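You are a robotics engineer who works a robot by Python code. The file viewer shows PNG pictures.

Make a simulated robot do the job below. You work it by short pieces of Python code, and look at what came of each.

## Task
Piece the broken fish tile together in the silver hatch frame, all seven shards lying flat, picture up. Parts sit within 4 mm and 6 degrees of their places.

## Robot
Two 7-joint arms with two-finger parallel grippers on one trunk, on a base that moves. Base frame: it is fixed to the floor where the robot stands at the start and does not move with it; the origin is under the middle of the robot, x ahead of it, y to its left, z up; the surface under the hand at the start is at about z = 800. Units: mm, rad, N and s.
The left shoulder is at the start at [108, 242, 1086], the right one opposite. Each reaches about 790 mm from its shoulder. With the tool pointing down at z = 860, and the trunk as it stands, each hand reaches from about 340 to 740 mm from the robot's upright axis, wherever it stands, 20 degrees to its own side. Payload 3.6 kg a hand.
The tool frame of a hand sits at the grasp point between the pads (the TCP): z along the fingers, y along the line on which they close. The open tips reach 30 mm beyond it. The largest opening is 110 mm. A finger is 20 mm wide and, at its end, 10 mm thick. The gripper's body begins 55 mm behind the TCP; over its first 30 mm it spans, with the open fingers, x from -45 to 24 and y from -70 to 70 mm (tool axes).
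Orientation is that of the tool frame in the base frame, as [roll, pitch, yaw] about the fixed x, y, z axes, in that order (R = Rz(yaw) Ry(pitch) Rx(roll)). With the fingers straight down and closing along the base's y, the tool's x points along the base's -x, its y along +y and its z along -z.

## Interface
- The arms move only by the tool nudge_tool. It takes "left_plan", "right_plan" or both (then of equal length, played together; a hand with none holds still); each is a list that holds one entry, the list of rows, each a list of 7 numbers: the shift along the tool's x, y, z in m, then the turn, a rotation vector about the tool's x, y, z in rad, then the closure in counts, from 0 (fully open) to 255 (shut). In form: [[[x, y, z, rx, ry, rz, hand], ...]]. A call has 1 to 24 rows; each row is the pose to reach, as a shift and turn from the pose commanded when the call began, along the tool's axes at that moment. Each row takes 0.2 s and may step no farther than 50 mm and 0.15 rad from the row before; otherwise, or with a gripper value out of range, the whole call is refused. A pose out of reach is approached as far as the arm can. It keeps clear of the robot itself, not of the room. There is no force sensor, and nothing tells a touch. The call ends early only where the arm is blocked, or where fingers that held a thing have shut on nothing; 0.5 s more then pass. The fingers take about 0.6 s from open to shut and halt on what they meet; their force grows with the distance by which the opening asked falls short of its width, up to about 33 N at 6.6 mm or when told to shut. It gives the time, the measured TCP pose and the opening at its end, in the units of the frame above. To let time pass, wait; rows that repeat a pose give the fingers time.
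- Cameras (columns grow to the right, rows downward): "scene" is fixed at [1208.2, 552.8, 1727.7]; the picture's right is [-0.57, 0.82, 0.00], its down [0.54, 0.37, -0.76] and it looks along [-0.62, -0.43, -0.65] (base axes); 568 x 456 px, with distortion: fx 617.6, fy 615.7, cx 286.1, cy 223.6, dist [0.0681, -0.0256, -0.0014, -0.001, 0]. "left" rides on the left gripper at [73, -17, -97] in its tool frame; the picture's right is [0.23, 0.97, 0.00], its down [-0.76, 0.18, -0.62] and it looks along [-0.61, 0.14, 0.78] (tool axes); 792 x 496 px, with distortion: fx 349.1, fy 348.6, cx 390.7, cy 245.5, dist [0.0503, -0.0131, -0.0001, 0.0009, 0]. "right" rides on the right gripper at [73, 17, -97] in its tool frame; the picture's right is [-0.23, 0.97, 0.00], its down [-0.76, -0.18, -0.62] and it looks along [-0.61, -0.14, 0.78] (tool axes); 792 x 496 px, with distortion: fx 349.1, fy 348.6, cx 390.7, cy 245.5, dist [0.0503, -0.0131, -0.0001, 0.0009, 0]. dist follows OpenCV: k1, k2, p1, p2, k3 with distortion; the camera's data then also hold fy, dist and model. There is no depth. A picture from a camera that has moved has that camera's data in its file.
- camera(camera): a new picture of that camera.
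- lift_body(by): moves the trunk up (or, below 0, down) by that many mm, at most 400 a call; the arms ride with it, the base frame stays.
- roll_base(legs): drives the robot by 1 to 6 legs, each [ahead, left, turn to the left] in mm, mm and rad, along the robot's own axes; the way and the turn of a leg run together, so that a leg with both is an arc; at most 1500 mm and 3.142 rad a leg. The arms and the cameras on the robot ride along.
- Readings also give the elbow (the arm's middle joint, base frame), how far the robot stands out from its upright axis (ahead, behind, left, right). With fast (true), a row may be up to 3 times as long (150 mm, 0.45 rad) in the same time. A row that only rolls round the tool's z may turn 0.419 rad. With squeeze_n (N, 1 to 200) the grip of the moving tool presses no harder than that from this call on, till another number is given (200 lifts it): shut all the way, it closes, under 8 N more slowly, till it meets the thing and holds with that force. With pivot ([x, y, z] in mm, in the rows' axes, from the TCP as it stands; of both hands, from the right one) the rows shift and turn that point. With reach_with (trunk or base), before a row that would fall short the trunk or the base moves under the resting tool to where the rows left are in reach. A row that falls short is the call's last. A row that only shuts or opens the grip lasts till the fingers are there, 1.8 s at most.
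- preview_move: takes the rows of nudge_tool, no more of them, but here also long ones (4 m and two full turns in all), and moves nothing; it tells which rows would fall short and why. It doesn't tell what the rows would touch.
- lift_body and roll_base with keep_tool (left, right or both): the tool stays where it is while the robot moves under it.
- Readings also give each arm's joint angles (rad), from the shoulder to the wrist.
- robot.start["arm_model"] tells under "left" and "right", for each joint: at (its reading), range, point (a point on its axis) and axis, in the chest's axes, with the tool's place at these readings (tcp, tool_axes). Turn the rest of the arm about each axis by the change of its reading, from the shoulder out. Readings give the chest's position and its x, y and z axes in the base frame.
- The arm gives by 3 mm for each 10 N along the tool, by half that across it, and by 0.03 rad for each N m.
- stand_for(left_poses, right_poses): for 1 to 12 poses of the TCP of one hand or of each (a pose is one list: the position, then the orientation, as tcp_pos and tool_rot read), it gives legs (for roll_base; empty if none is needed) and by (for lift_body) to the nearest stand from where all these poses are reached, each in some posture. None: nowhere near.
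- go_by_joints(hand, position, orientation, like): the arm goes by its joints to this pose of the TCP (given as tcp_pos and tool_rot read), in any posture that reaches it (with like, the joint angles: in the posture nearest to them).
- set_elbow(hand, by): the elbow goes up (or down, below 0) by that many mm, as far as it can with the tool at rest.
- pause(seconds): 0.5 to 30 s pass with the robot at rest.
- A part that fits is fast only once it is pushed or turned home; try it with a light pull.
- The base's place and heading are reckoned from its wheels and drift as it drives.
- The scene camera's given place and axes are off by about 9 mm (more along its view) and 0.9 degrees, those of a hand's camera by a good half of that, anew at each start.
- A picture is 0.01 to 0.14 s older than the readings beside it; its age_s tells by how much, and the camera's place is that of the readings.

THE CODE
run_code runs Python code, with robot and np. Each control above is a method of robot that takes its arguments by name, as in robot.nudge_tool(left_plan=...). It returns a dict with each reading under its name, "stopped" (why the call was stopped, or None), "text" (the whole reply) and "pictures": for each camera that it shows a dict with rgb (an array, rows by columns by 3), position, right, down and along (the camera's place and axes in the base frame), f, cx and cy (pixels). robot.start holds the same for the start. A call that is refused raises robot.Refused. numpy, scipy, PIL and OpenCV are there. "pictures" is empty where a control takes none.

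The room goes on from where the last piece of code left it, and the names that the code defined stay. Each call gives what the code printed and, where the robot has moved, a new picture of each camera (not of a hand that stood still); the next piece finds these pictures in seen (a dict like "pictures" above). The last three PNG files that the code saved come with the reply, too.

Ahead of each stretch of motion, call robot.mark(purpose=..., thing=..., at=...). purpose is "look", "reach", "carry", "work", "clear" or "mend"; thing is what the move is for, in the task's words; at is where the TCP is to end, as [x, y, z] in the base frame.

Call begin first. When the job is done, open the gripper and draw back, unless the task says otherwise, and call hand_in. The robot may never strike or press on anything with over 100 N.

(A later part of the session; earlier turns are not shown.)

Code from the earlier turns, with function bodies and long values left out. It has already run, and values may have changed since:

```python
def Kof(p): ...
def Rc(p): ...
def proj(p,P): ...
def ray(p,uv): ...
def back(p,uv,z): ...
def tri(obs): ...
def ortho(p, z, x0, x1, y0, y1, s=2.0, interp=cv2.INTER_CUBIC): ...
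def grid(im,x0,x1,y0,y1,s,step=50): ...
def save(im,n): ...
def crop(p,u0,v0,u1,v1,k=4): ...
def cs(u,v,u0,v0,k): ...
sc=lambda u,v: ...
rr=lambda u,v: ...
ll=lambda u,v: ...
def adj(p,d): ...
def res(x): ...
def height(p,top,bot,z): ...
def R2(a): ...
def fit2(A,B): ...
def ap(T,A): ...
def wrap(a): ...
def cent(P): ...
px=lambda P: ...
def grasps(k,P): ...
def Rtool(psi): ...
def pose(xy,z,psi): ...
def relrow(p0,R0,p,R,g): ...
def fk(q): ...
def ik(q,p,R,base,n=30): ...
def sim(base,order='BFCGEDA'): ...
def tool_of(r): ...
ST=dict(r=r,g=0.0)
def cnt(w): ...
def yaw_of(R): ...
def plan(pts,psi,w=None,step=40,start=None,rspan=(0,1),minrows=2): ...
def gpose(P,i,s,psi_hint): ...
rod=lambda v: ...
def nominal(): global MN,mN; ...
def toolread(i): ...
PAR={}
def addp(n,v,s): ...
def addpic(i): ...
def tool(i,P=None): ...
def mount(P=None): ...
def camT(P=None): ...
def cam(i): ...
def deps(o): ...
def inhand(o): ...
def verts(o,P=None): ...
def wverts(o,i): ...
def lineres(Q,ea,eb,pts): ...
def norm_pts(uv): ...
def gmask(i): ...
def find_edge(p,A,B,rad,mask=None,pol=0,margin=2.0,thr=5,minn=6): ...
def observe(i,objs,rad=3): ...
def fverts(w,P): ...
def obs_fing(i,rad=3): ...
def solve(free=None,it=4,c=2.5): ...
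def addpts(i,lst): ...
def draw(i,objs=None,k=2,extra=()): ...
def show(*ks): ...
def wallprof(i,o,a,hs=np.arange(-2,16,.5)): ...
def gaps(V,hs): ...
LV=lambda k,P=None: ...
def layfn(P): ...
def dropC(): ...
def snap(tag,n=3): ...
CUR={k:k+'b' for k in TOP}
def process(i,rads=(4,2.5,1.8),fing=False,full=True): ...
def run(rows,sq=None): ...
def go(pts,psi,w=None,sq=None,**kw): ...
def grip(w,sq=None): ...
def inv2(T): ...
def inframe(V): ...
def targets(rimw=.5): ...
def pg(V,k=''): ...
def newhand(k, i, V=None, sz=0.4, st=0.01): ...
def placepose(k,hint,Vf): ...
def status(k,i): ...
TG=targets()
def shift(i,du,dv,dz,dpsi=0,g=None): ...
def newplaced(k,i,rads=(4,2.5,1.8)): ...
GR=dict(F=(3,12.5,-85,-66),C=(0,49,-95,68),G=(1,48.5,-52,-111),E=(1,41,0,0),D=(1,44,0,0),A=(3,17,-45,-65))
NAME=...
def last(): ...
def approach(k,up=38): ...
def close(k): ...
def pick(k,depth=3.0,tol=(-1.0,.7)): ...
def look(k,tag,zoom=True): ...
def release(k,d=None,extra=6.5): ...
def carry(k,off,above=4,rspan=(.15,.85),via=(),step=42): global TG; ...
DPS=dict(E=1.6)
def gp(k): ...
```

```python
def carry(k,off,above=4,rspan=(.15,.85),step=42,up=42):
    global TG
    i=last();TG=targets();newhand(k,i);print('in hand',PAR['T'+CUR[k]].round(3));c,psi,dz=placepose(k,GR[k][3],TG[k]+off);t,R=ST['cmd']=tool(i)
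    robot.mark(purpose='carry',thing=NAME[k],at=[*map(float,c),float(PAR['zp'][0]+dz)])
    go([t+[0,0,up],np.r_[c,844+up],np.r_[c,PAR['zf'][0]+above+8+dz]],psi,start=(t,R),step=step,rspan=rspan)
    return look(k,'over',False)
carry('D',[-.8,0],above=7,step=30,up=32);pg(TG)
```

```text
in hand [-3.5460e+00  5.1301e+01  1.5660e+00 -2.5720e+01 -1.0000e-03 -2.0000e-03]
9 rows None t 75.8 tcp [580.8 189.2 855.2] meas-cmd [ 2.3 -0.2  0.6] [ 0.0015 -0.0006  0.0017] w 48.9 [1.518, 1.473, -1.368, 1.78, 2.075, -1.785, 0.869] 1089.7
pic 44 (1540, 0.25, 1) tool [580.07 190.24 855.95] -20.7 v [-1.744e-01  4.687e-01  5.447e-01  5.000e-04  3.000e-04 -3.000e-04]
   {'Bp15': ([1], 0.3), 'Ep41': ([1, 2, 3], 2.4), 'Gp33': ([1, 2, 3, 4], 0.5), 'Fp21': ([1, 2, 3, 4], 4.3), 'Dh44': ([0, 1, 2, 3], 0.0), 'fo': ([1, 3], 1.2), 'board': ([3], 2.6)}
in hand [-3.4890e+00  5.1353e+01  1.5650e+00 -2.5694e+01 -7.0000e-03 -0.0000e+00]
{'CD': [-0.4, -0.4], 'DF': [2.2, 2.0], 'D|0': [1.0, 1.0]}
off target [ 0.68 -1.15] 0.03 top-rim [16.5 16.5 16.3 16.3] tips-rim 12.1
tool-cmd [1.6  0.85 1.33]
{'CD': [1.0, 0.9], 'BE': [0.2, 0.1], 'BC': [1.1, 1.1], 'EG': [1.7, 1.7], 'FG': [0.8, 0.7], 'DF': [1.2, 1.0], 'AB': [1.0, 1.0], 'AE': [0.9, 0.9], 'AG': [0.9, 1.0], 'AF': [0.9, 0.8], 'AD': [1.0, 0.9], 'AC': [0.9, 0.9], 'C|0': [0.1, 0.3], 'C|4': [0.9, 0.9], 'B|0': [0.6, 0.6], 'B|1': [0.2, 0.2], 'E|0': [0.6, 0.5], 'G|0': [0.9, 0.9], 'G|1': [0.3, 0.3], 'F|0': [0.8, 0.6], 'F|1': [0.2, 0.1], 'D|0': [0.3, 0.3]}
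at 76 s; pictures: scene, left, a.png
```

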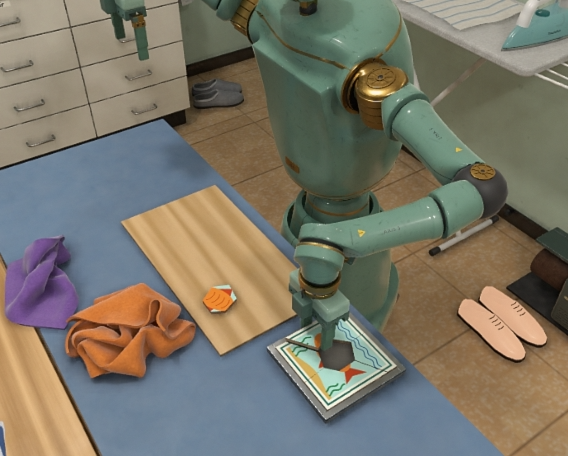

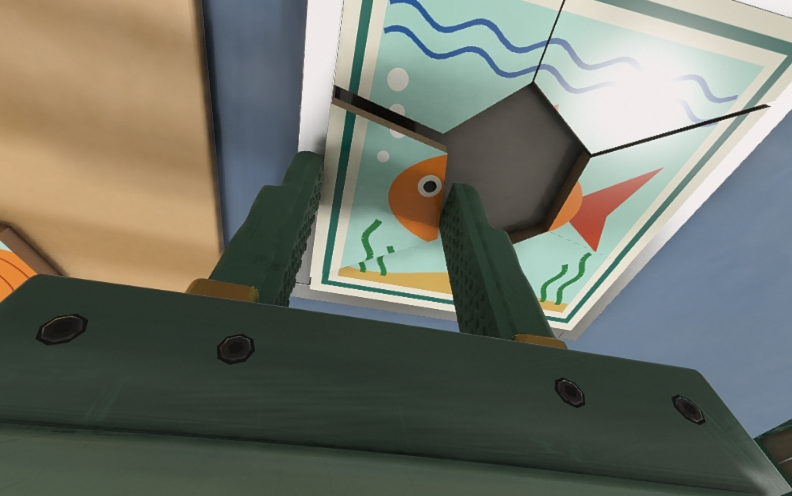

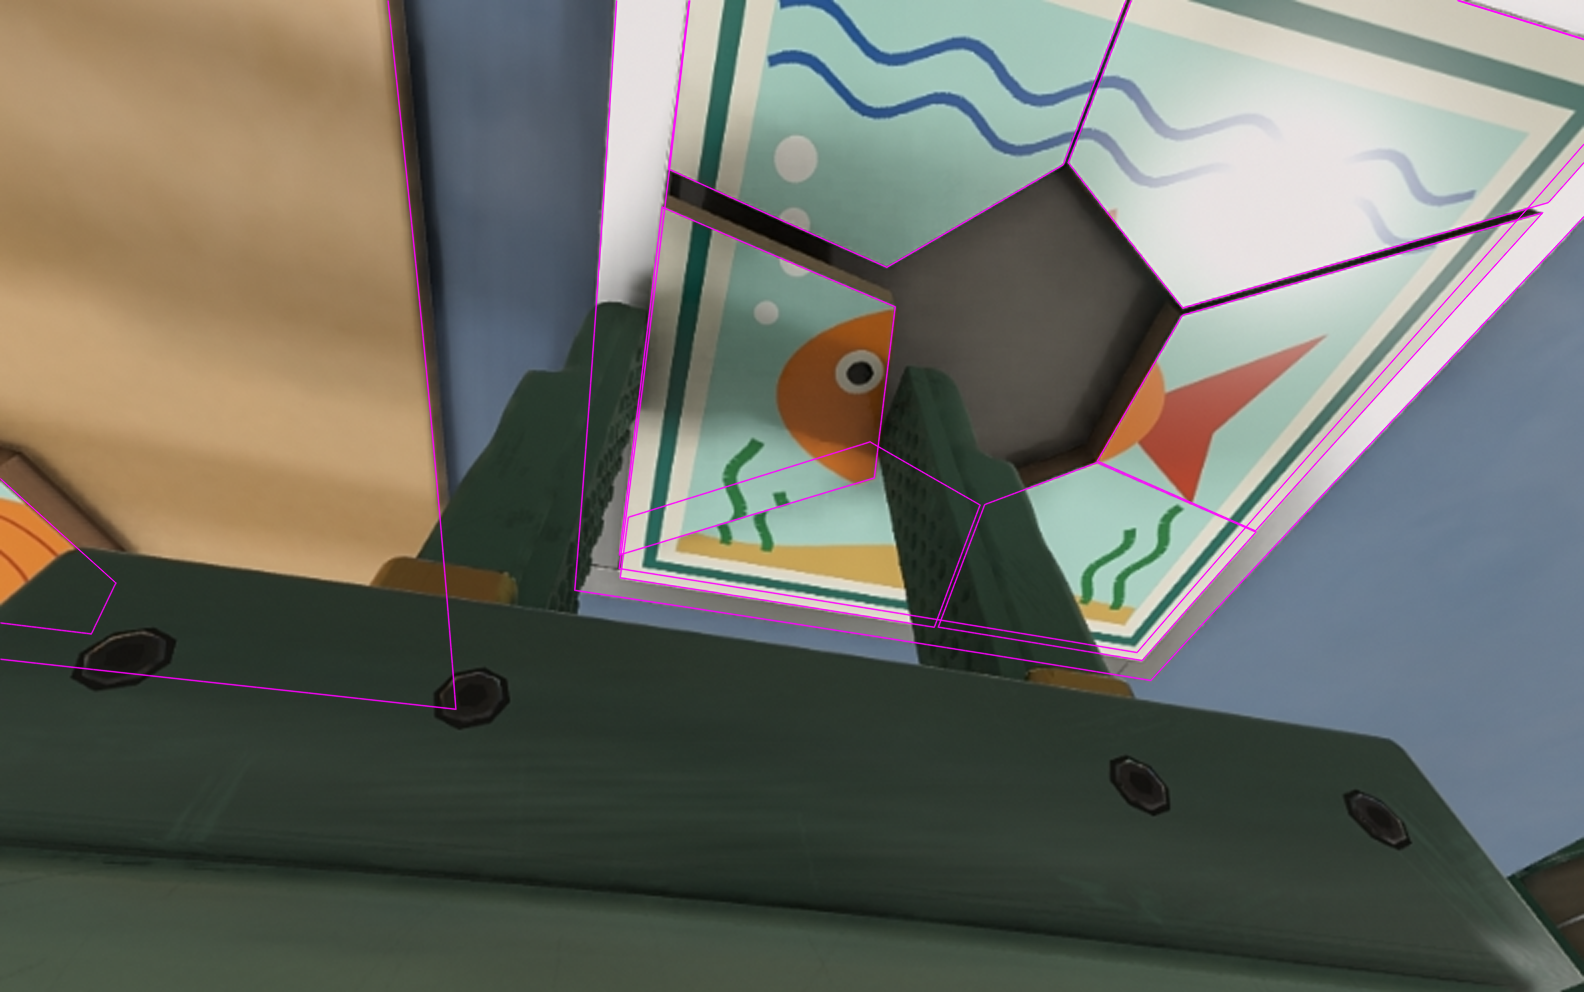

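```python
i=last();ST['cmd']=tool(i)
run([shift(i,-1.2,.75,-2.2),shift(i,-1.2,.75,-4.5),shift(i,-1.2,.75,-6.6)])
look('D','half')
```

```text
3 rows None t 76.7 tcp [578.2 189.4 847.6] meas-cmd [-0.7  0.  -1.8] [ 0.0008 -0.0021 -0.0003] w 48.9 [1.501, 1.473, -1.375, 1.785, 2.051, -1.752, 0.86] 1089.7
pic 45 (1574, 0.25, 0) tool [578.42 189.8  847.62] -20.69 v [ 0.35   -0.1209 -0.1395 -0.0006  0.0007  0.0004]
   {'Bp15': ([1], 0.1), 'Ep41': ([1, 2], 0.5), 'Gp33': ([1, 2, 3, 4], 0.4), 'Fp21': ([1, 3, 4], 3.2), 'Dh45': ([0, 1, 2, 3], 0.1), 'fo': ([1, 3], 1.3), 'board': ([3], 1.1)}
in hand [-3.5600e+00  5.1323e+01  1.5660e+00 -2.5671e+01 -3.0000e-03  0.0000e+00]
{'CD': [1.3, 1.3], 'DF': [1.0, 0.8], 'D|0': [-0.0, 0.1]}
off target [-0.31  0.24] 0.06 top-rim [8.1 8.1 8.1 8.1] tips-rim 3.77
tool-cmd [-0.51  0.41 -1.73]
at 77 s; pictures: scene, left, a.png
```

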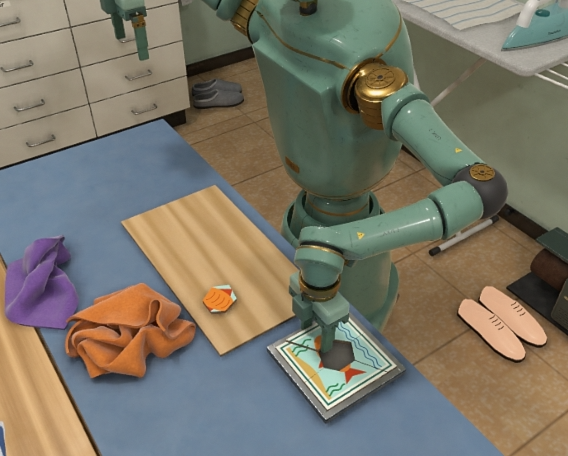

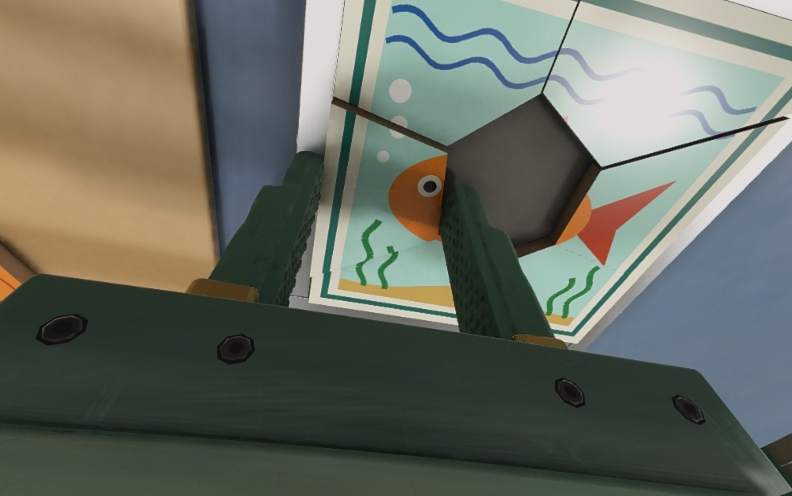

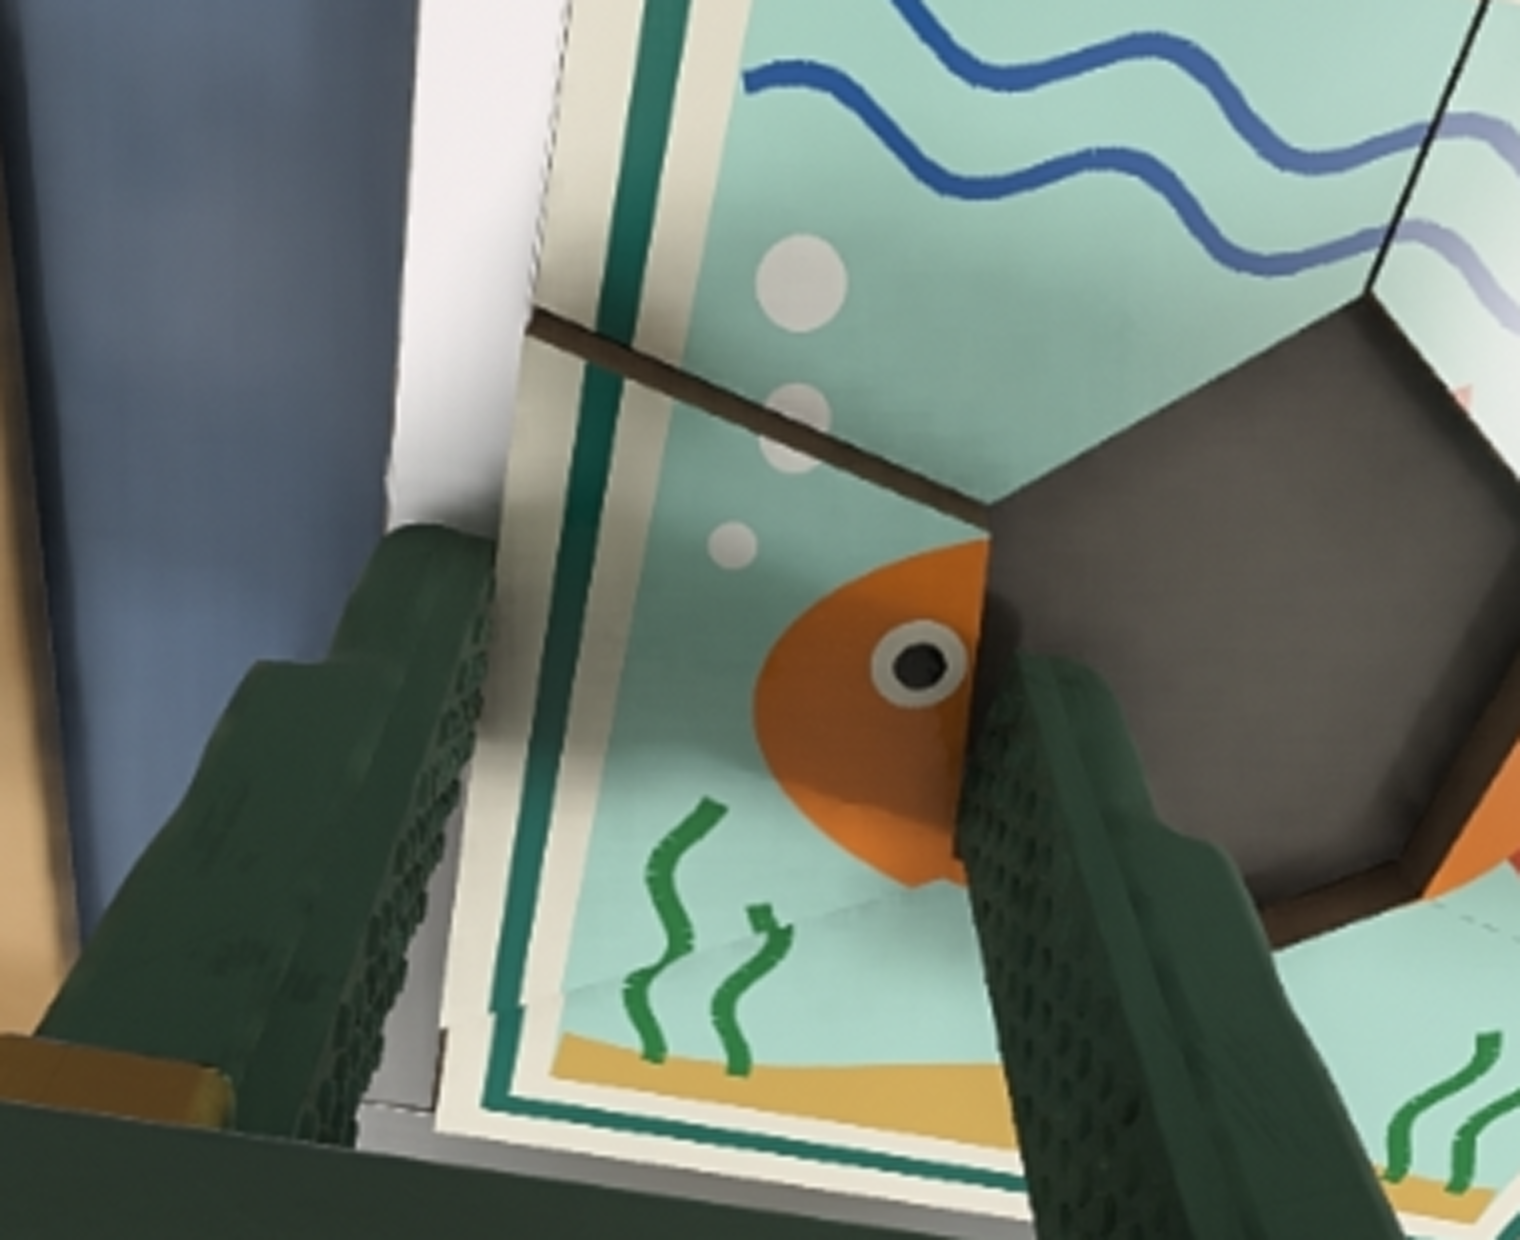

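```python
i=last();ST['cmd']=tool(i)
run([shift(i,1.0,0,0),shift(i,1.0,0,-1.6),shift(i,.3,-.1,-2.8)])
look('D','in')
```

```text
3 rows None t 77.7 tcp [579.1 189.6 845.1] meas-cmd [ 0.5 -0.4  0.3] [-0.0014 -0.0022 -0.0014] w 48.9 [1.496, 1.471, -1.377, 1.784, 2.044, -1.745, 0.855] 1089.7
pic 46 (1606, 0.24, 0) tool [578.59 189.77 845.44] -20.76 v [-6.065e-01  8.754e-01  2.134e-01  3.000e-04  1.100e-03  4.000e-04]
   {'Bp15': ([1], 0.2), 'Ep41': ([1, 2], 0.3), 'Gp33': ([1, 2, 3, 4], 0.5), 'Fp21': ([1, 3, 4], 2.3), 'Dh46': ([0, 2, 3], 0.0), 'fo': ([1, 3], 1.0), 'board': ([3], 2.8)}
in hand [-3.4750e+00  5.1382e+01  1.5650e+00 -2.5725e+01 -7.0000e-03 -2.0000e-03]
{'CD': [1.2, 1.1], 'DF': [1.1, 1.1], 'D|0': [0.1, 0.1]}
off target [-0.2   0.04] -0.06 top-rim [5.8 6.1 5.8 5.7] tips-rim 1.6
tool-cmd [-0.04 -0.27  0.61]
at 78 s; pictures: scene, a.png
```

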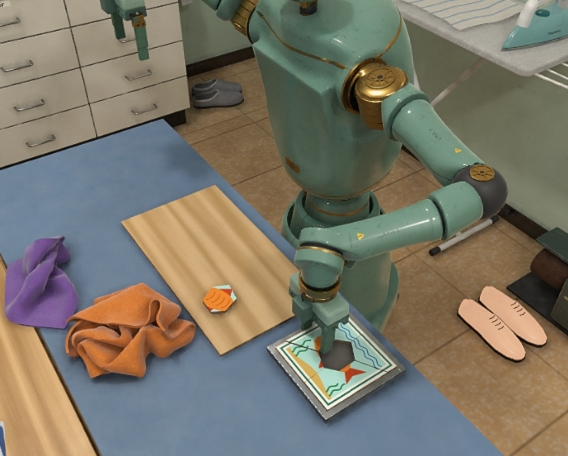

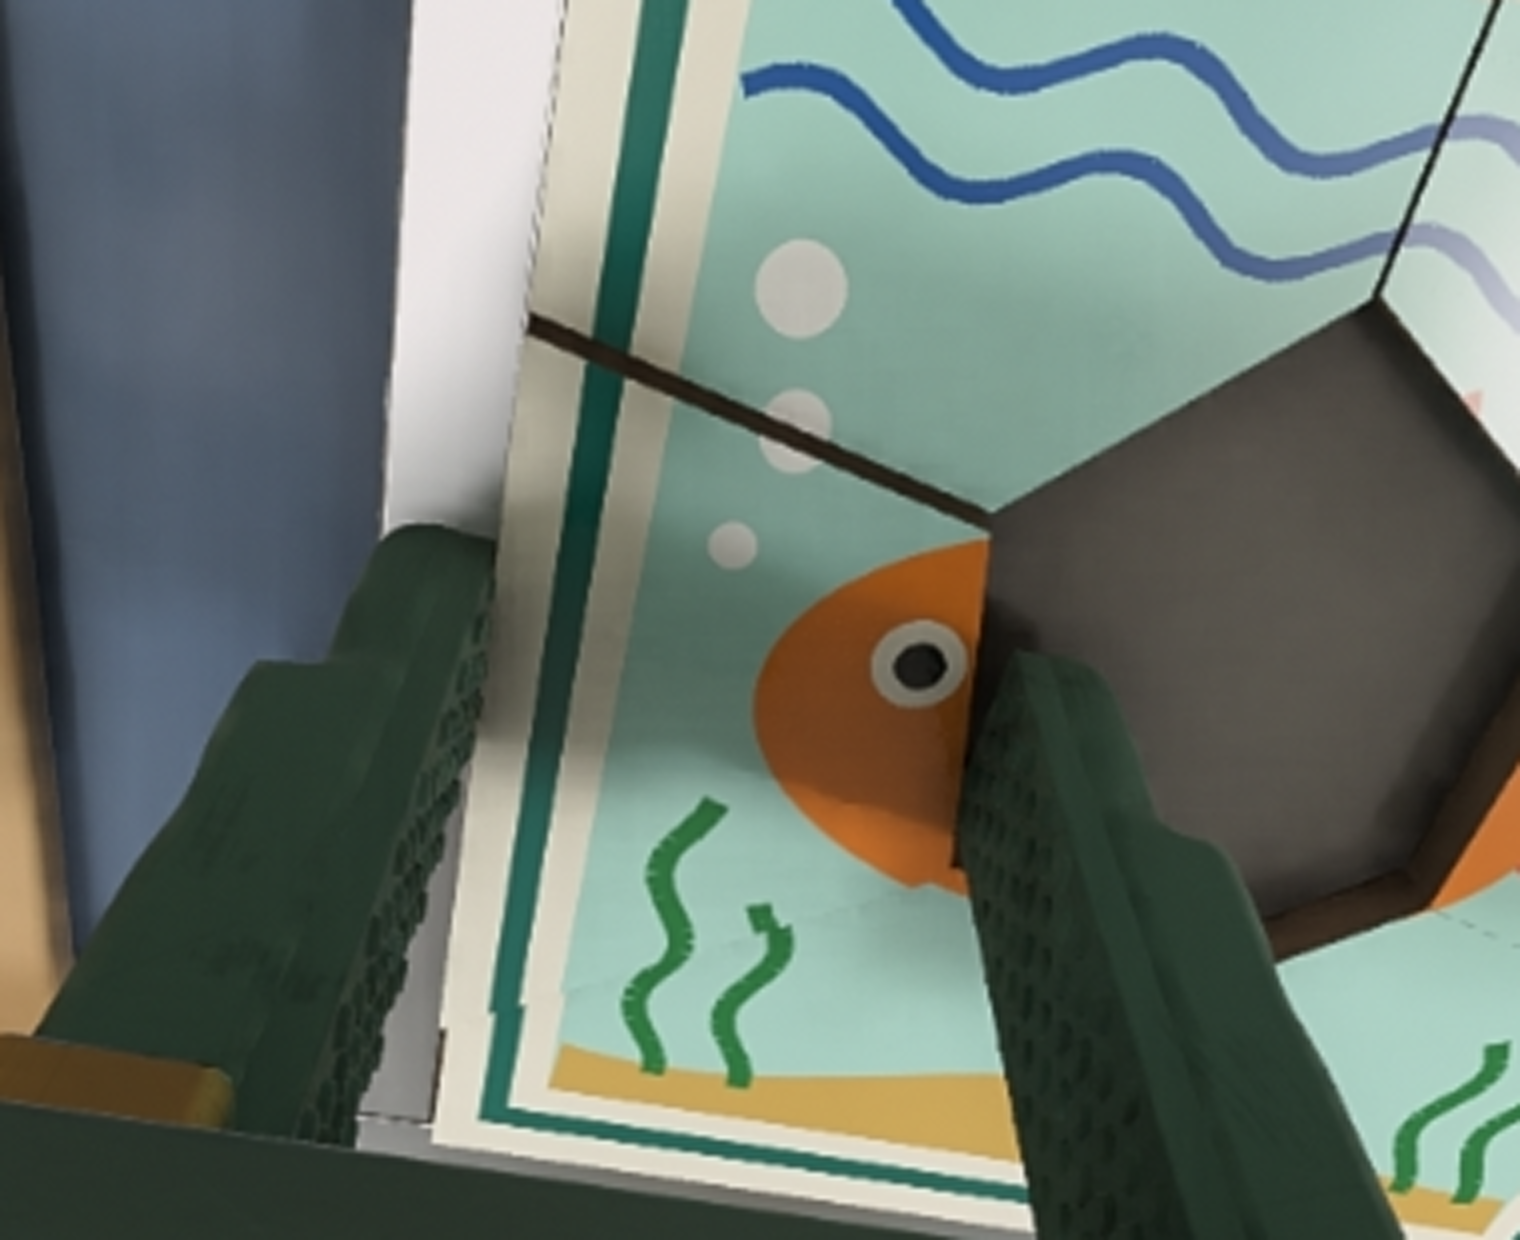

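```python
release('D',(0.1,0,-.6))
TG=targets();pg(TG,'A')
```

```text
1 rows None t 78.0 tcp [579.1 189.6 845.1] meas-cmd [ 0.5 -0.3  0.3] [-0.0017 -0.0011 -0.0002] w 48.9 [1.496, 1.471, -1.377, 1.784, 2.046, -1.745, 0.857] 1089.7
pic 47 (1640, 0.25, 0) tool [578.58 189.73 845.46] -20.79 v [-6.103e-01  8.347e-01  2.371e-01  0.000e+00  8.000e-04  0.000e+00]
   {'Bp15': ([1], 0.3), 'Ep41': ([1, 2, 3], 1.5), 'Gp33': ([1, 2, 3, 4], 0.4), 'Fp21': ([1, 3, 4], 1.7), 'Dh47': ([0, 2, 3], 0.0), 'fo': ([1, 3], 1.1), 'board': ([3], 2.5)}
in hand [-3.5080e+00  5.1385e+01  1.5650e+00 -2.5693e+01 -7.0000e-03 -3.0000e-03]
{'CD': [1.2, 1.1], 'DF': [1.1, 1.0], 'D|0': [0.1, 0.0]}
off target [-0.24  0.07] -0.08 top-rim [5.8 6.2 5.9 5.7] tips-rim 1.64
tool-cmd [-0.05 -0.14  0.62]
1 rows None t 78.6 tcp [578.6 189.5 845.1] meas-cmd [-0.  -0.4  0.3] [-0.001   0.0008 -0.0002] w 54.6 [1.496, 1.471, -1.377, 1.785, 2.046, -1.745, 0.855] 1089.7
pic 48 (1680, 0.26, 0) tool [578.06 189.52 845.37] -20.84 v [-6.062e-01  7.233e-01  2.040e-01  4.000e-04  6.000e-04 -5.000e-04]
   {'Cp27': ([3], 1.5), 'Bp15': ([1], 0.1), 'Ep41': ([1, 2, 3], 1.7), 'Gp33': ([1, 2, 3, 4], 0.4), 'Fp21': ([1, 2, 3, 4], 1.1), 'Dp48': ([0, 1, 2, 3], 0.5), 'fo': ([1, 3], 1.0), 'board': ([3], 2.0)}
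{'CD': [1.1, 1.0], 'DF': [1.1, 1.0], 'D|0': [0.4, 0.3]}
off target [-0.01  0.09] -0.07 top-rim [3.4 3.4 3.4 3.4] tips-rim 1.57
tool-cmd [-0.57 -0.35  0.53]
{'AB': [1.1, 1.1], 'AE': [0.9, 0.9], 'AG': [0.9, 1.0], 'AF': [1.0, 0.9], 'AD': [1.0, 1.0], 'AC': [0.9, 0.9]}
at 79 s; pictures: scene, left, a.png
```

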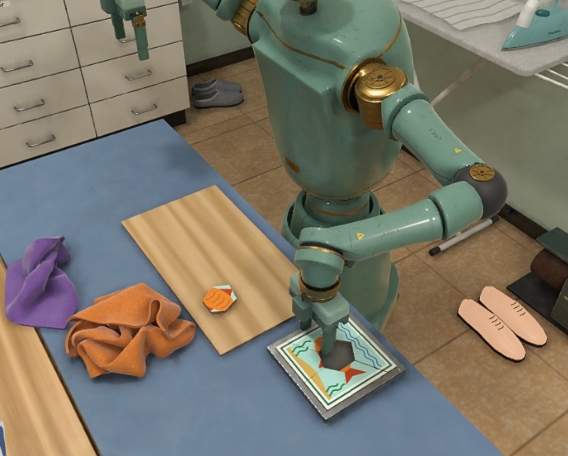

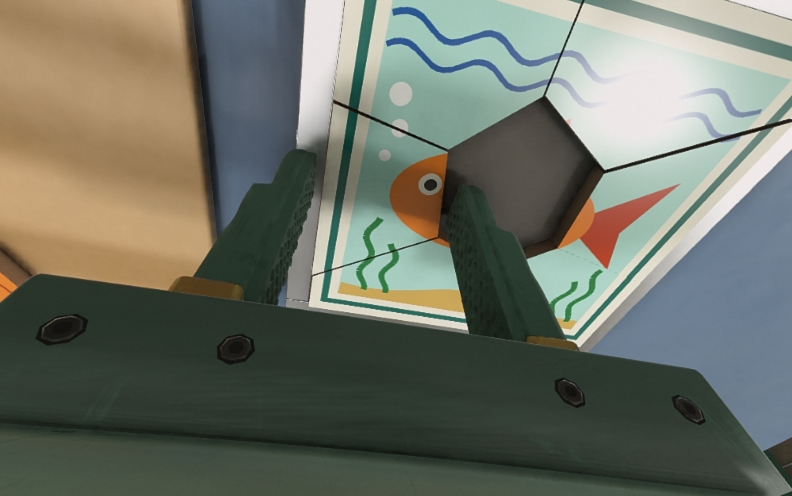

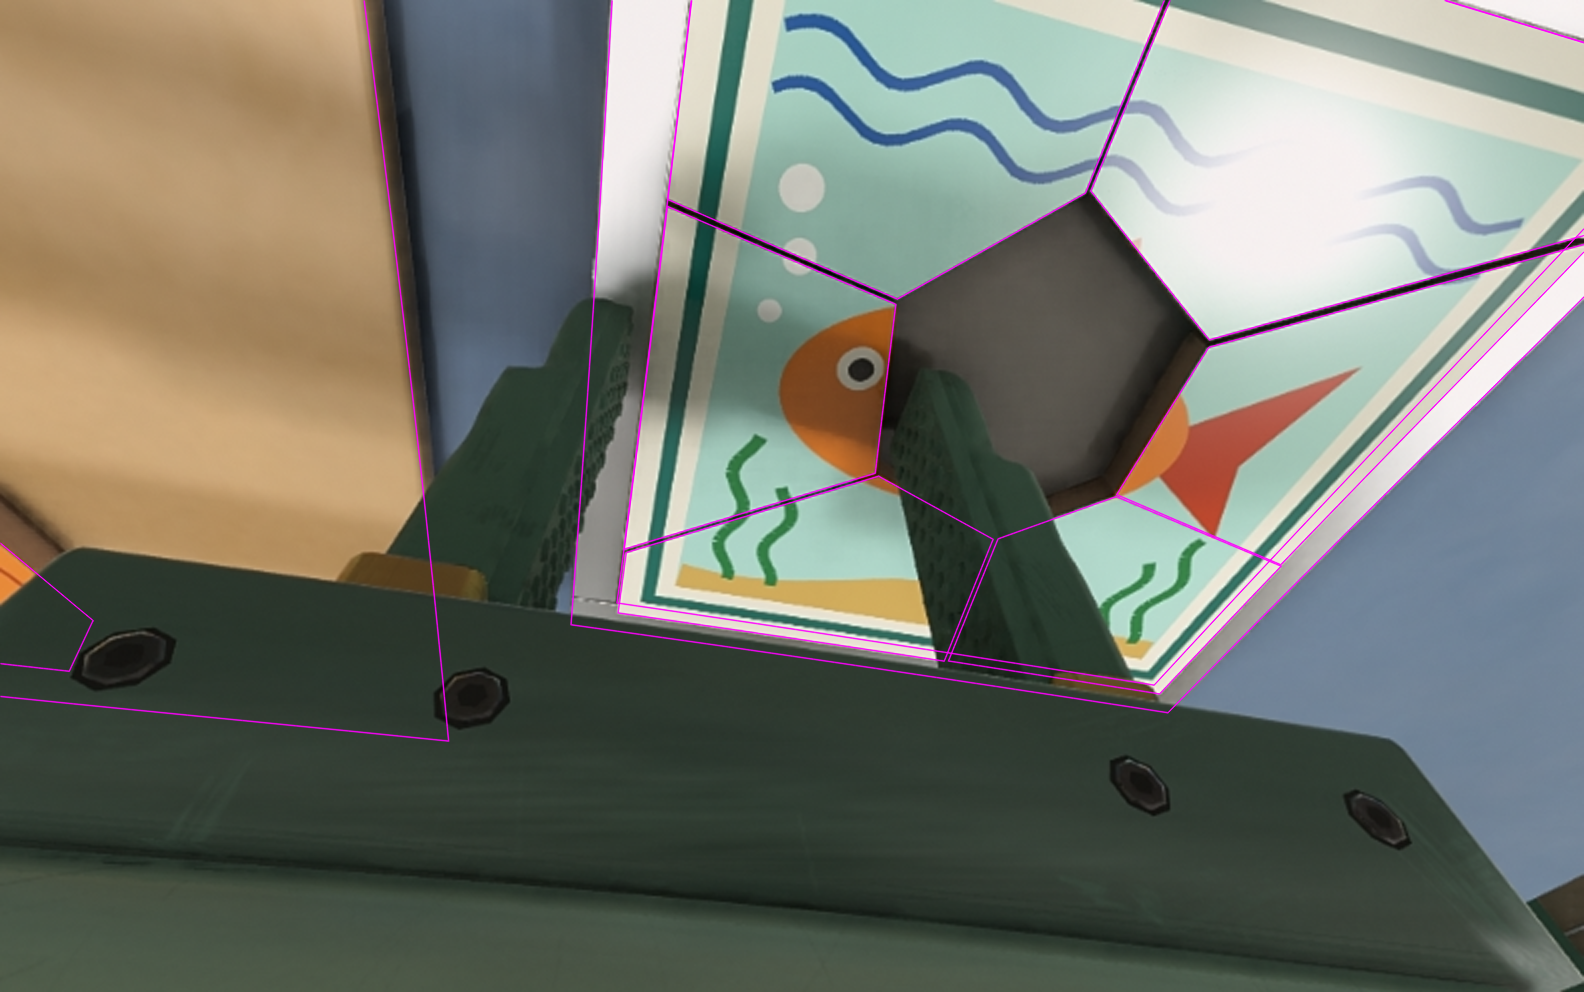

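```python
GR['A']=(3,18,-45,-65)
approach('A')
```

```text
9 rows None t 80.9 tcp [601.3 -12.5 855.9] meas-cmd [ 0.3  0.5 -0.3] [-0.0061  0.0005  0.0038] w 76.9 [1.587, 0.96, -1.379, 1.703, 2.065, -1.927, 0.923] 1090.0
pic 49 (1704, 0.25, 0) tool [600.56 -12.27 854.65] -45.61 v [ 4.810e-02 -3.290e-01 -3.306e-01  1.000e-04 -0.000e+00 -2.000e-04]
   {'Ab': ([0, 1, 2, 3, 4, 5], 0.6), 'board': ([2, 3], 0.7), 'fing': ([0, 1, 3, 4], 0.4)}
to go [ 0.4 -0.7  1.6] -0.2
at 81 s; pictures: scene, left, a.png
```

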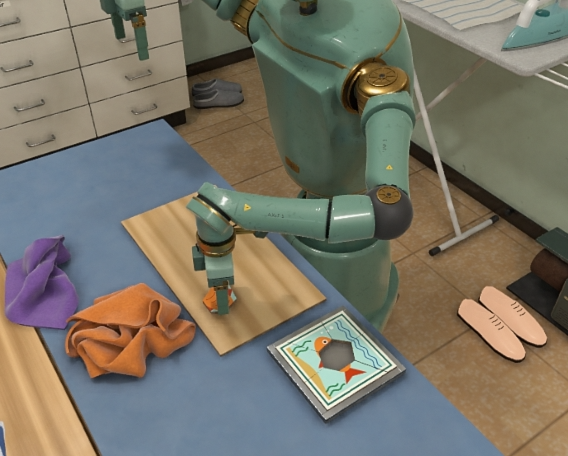

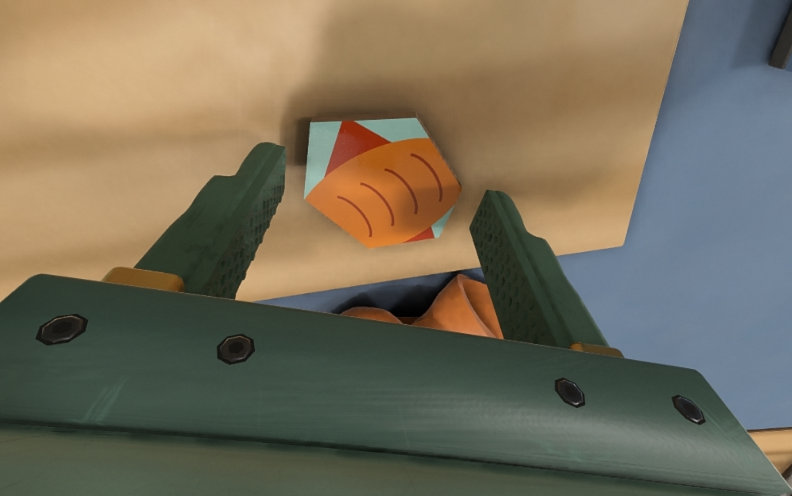

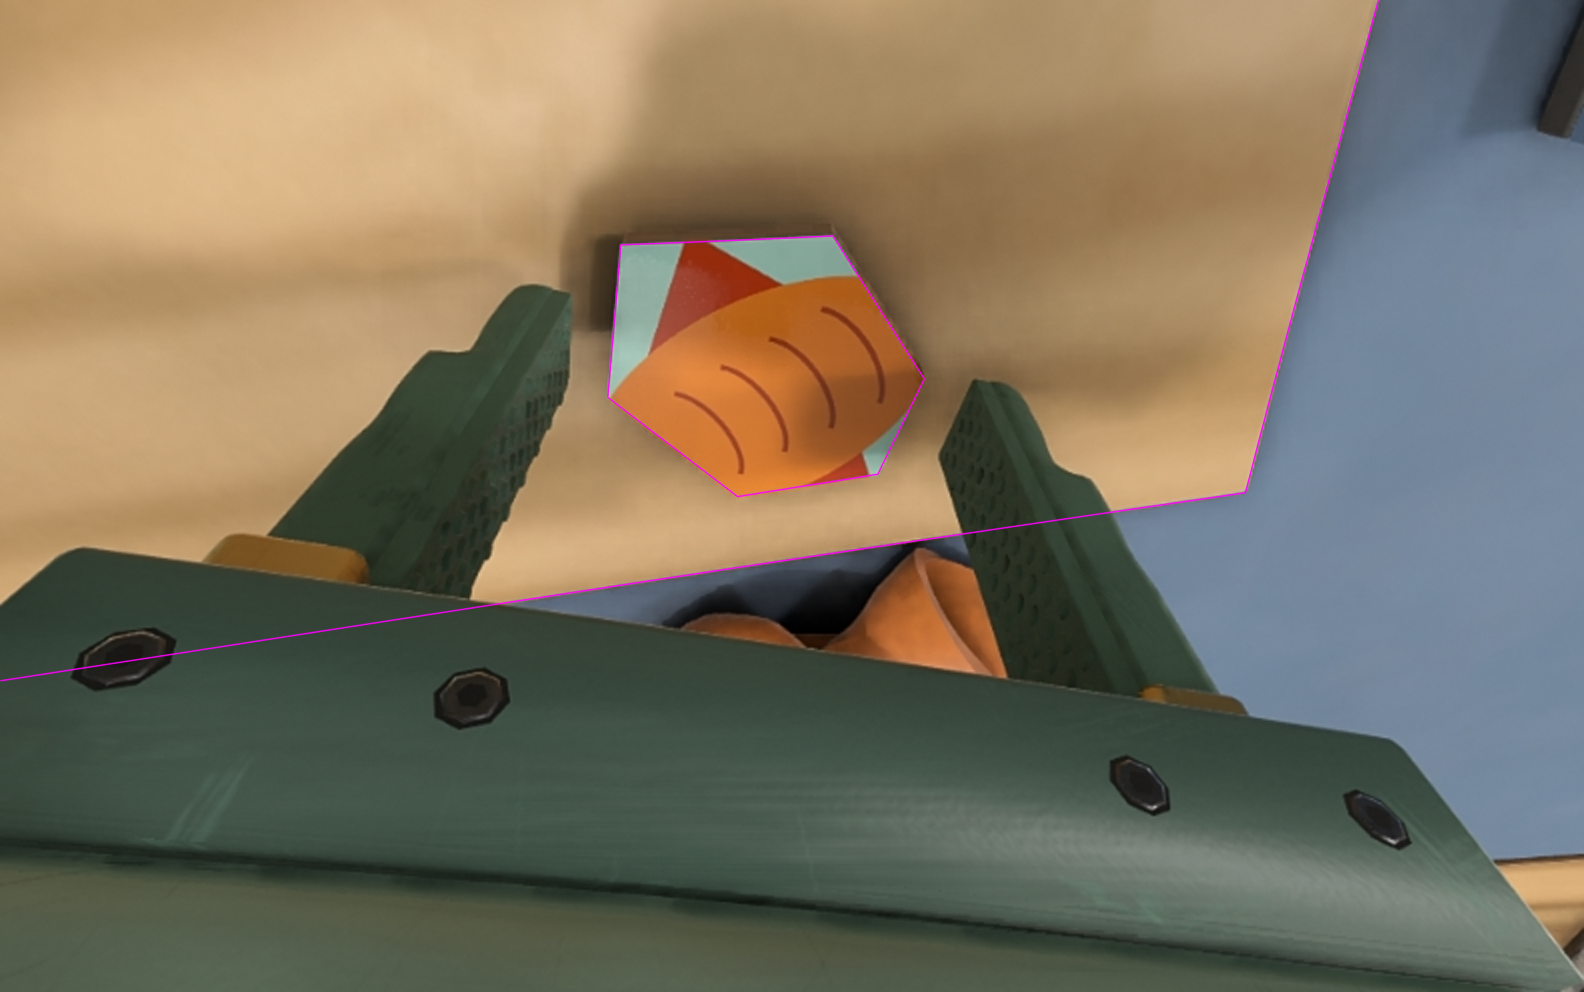

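```python
pick('A',depth=3.2,tol=(-.6,.9))
```

```text
3 rows None t 82.0 tcp [603.3 -12.4 845.5] meas-cmd [2.3 0.6 2.3] [0.0025 0.0003 0.0028] w 76.9 [1.567, 0.949, -1.382, 1.688, 2.039, -1.911, 0.911] 1090.0
picture still changing
pic 50 None tool [602.46 -12.82 844.69] -45.66 v [-2.880e-01 -7.917e-01 -8.347e-01 -5.000e-04 -2.000e-04 -6.000e-04]
   {'Ab': ([0, 1, 2, 3, 4, 5], 0.9), 'board': ([2, 3], 0.8)}
err [1.47 0.18 1.65]
at 82 s; pictures: scene, left
```

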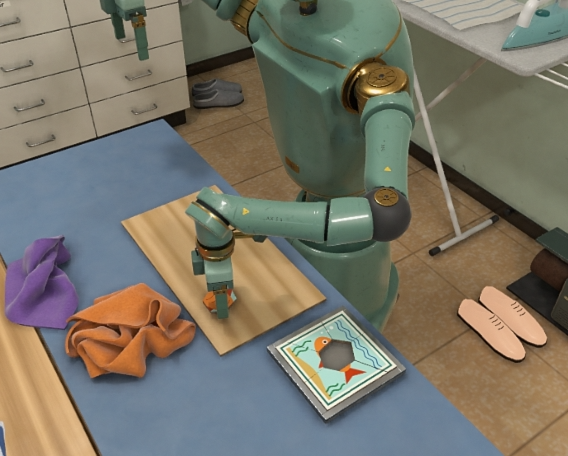

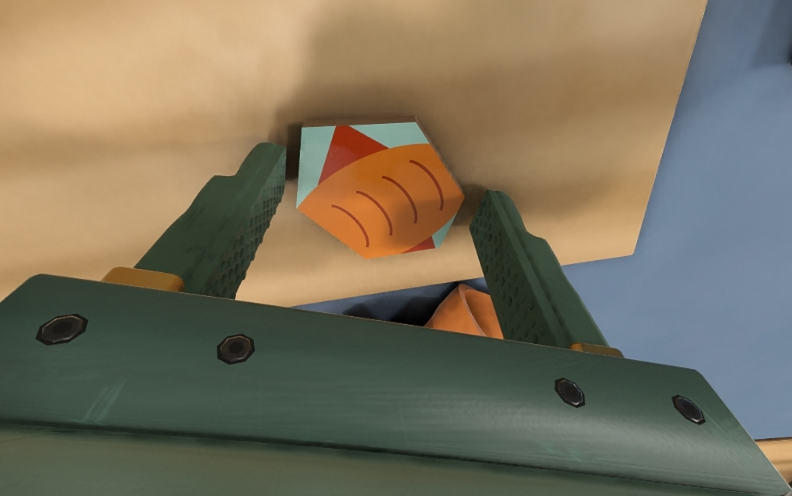

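```python
i=last();ST['cmd']=tool(i)
run([shift(i,-.2,.4,-1.5)]);i=snap('A down2');process(i,full=False);dep=PAR['zt'][0]+30-tool(i)[0][2];print('depth',dep)
if 2.2<dep<4.2: close('A')
```

```text
1 rows None t 82.6 tcp [601.3 -13.8 842.1] meas-cmd [-0.7 -0.9 -1.1] [-0.0011 -0.0014  0.0003] w 76.9 [1.564, 0.949, -1.382, 1.693, 2.033, -1.906, 0.913] 1090.0
pic 51 None tool [601.49 -13.42 842.76] -45.68 v [-2.611e-01 -6.180e-02  8.222e-01 -4.000e-04 -1.000e-04 -0.000e+00]
   {'Ab': ([0, 1, 2, 3, 4, 5], 0.8), 'board': ([2, 3], 0.5)}
depth 3.480647040904273
1 rows None t 84.1 tcp [601.7 -13.9 842.4] meas-cmd [-0.3 -1.  -0.8] [-0.0005  0.0023  0.0003] w 64.5 [1.564, 0.948, -1.382, 1.688, 2.037, -1.909, 0.911] 1090.0
pic 52 (1750, 0.25, 0) tool [601.81 -13.38 843.06] -45.68 v [-1.358e-01 -9.340e-02  5.306e-01 -2.000e-04 -1.000e-04  0.000e+00]
   {'Ab49': ([0, 1, 2, 4, 5], 1.3), 'board': ([2, 3], 0.1)}
[[-21.3, 30.9, 26.7], [5.2, 32.6, 26.8], [29.5, 5.6, 26.9], [18.9, -32.4, 26.9], [-14.7, -32.4, 26.8], [-35.4, 0.1, 26.7]]
at 84 s; pictures: scene, left, a.png
```

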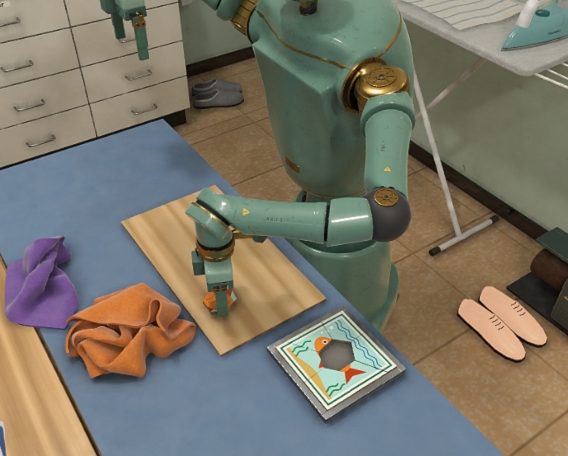

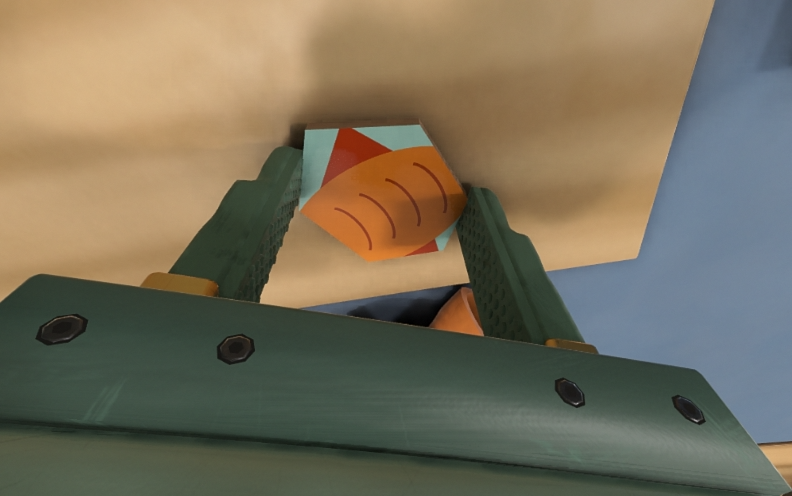

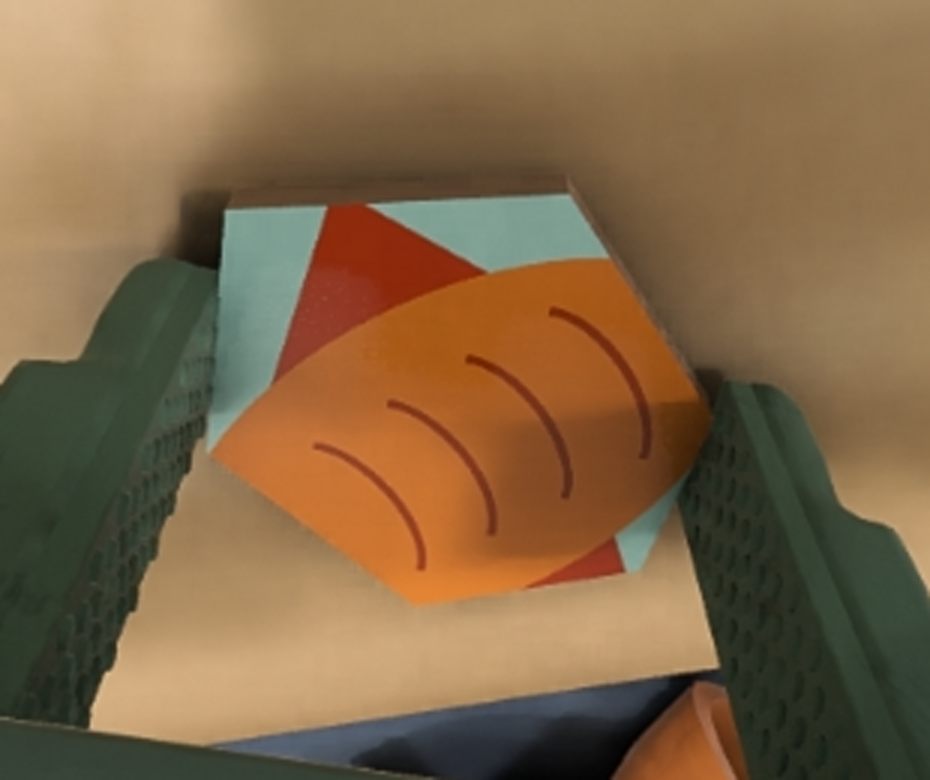

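```python
carry('A',[-.3,.7],above=7.5,step=38,up=36);pg(TG,'A')
```

```text
in hand [ 4.7180e+00  4.0270e+00  2.3550e+00 -2.6824e+01  1.0000e-03 -3.0000e-03]
13 rows None t 87.2 tcp [587.  243.5 855.2] meas-cmd [-0.1  1.2 -0.9] [-0.0012 -0.0023  0.0034] w 64.4 [1.41, 1.532, -1.267, 1.665, 2.089, -1.761, -0.105] 1090.0
pic 53 (1802, 0.25, 3) tool [587.43 244.04 856.34] -65.88 v [ 8.087e-01  1.410e-02  4.568e-01  1.000e-04 -1.000e-04  6.000e-04]
   {'Cp27': ([0, 1, 3], 0.9), 'Bp15': ([0, 1, 4], 0.6), 'Ep41': ([0, 1], 1.3), 'Gp33': ([1, 2, 4], 0.9), 'Fp21': ([0, 1, 4], 1.4), 'Dp48': ([1], 0.5), 'Ah51': ([0, 1, 2, 4, 5], 10.7), 'fo': ([0, 1, 2, 3], 5.6), 'board': ([0, 3], 2.2)}
in hand [ 4.6570e+00  4.0570e+00  2.3560e+00 -2.6715e+01 -1.0000e-03  0.0000e+00]
{'AB': [0.9, 0.8], 'AE': [-0.5, -0.7], 'AG': [-0.6, -0.6], 'AF': [1.4, 1.2], 'AD': [2.7, 2.5], 'AC': [2.4, 2.3]}
off target [1.48 0.97] 0.21 top-rim [15.9 15.9 15.8 15.8 15.8 15.9] tips-rim 12.56
tool-cmd [0.29 1.71 0.22]
{'AB': [1.1, 1.1], 'AE': [0.9, 0.9], 'AG': [0.9, 1.0], 'AF': [1.0, 0.9], 'AD': [1.0, 1.0], 'AC': [0.9, 1.0]}
at 87 s; pictures: scene, left, a.png
```

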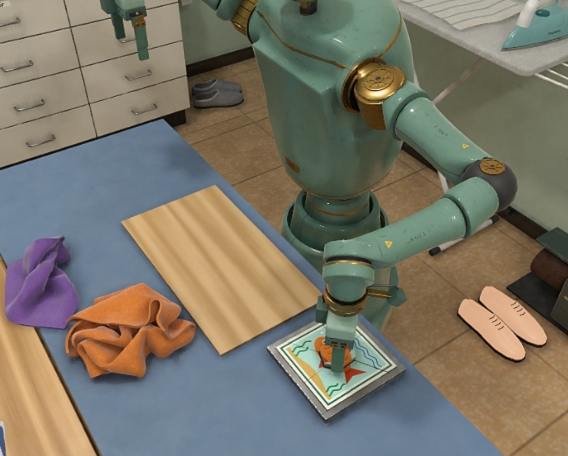

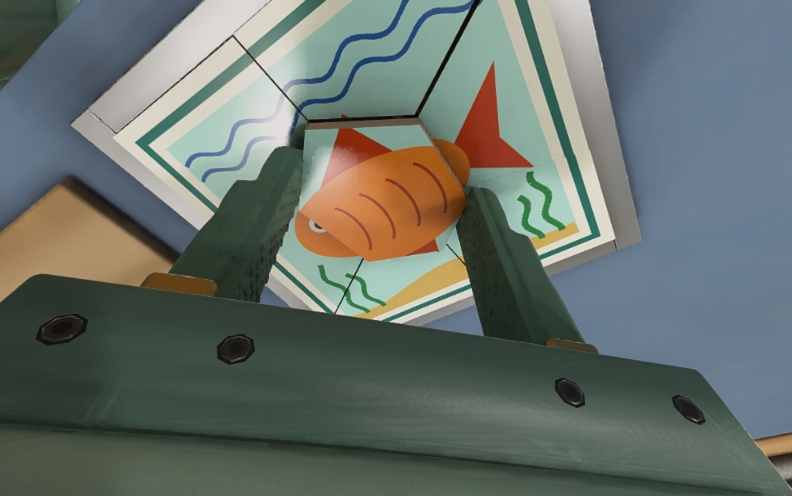

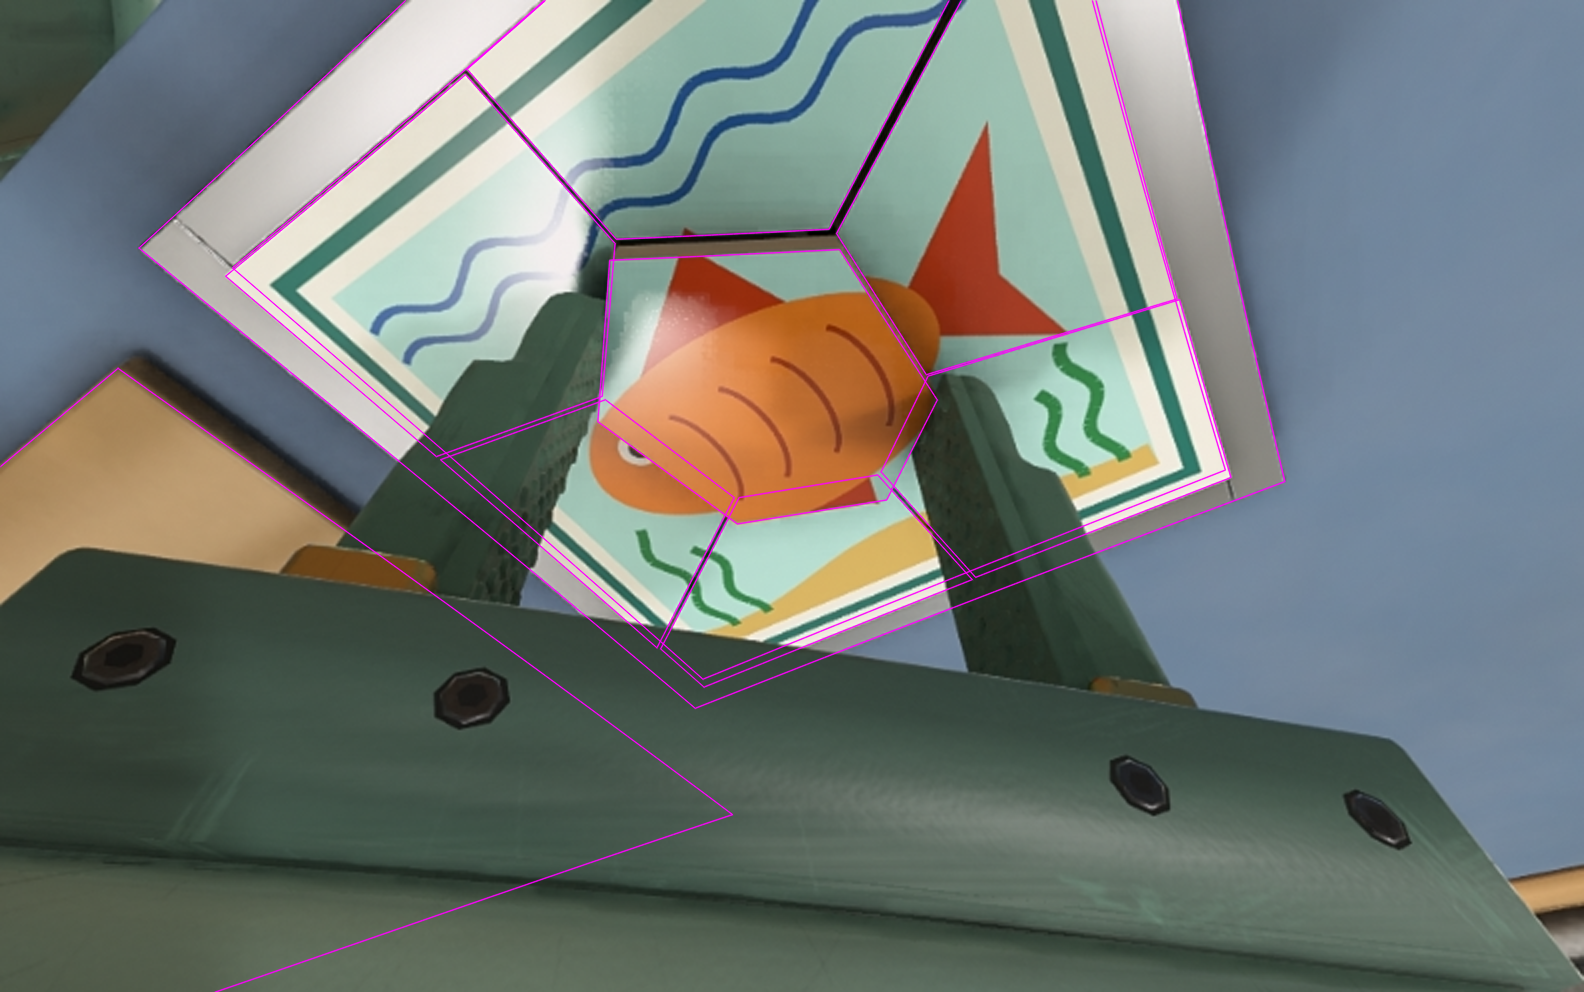

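```python
i=last();ST['cmd']=tool(i);TG=targets()
run([shift(i,-1.3,-.7,-2.4,-.15)])
look('A','half')
```

```text
1 rows None t 87.8 tcp [589.7 241.7 854. ] meas-cmd [ 2.1 -0.9  0.1] [ 0.0002  0.0015 -0.0061] w 64.4 [1.407, 1.524, -1.269, 1.662, 2.086, -1.759, -0.112] 1090.0
pic 54 (1858, 0.27, 5) tool [588.84 241.7  854.36] -66.4 v [ 0.2148 -0.6015  0.6519  0.0009 -0.0007 -0.0009]
   {'Cp27': ([0, 1, 3], 0.9), 'Bp15': ([0, 1, 2], 4.0), 'Ep41': ([0, 1, 3], 1.4), 'Gp33': ([1, 2, 3, 4], 0.9), 'Fp21': ([0, 1, 4], 1.3), 'Dp48': ([1], 0.2), 'Ah52': ([0, 1, 2, 4, 5], 3.2), 'fo': ([0, 1, 2, 3], 5.7), 'board': ([0, 3], 2.2)}
in hand [ 4.5910e+00  4.7630e+00  2.3380e+00 -2.6792e+01 -4.1000e-02 -1.2000e-02]
{'AB': [-0.6, 0.1], 'AE': [0.2, 1.0], 'AG': [1.5, 2.5], 'AF': [2.2, 2.9], 'AD': [0.7, 1.6], 'AC': [-0.9, -0.0]}
off target [ 0.42 -1.57] -1.4 top-rim [12.8 12.4 13.1 14.8 15.2 14.2] tips-rim 10.6
tool-cmd [ 1.23 -0.88  0.42]
at 88 s; pictures: scene, a.png
```

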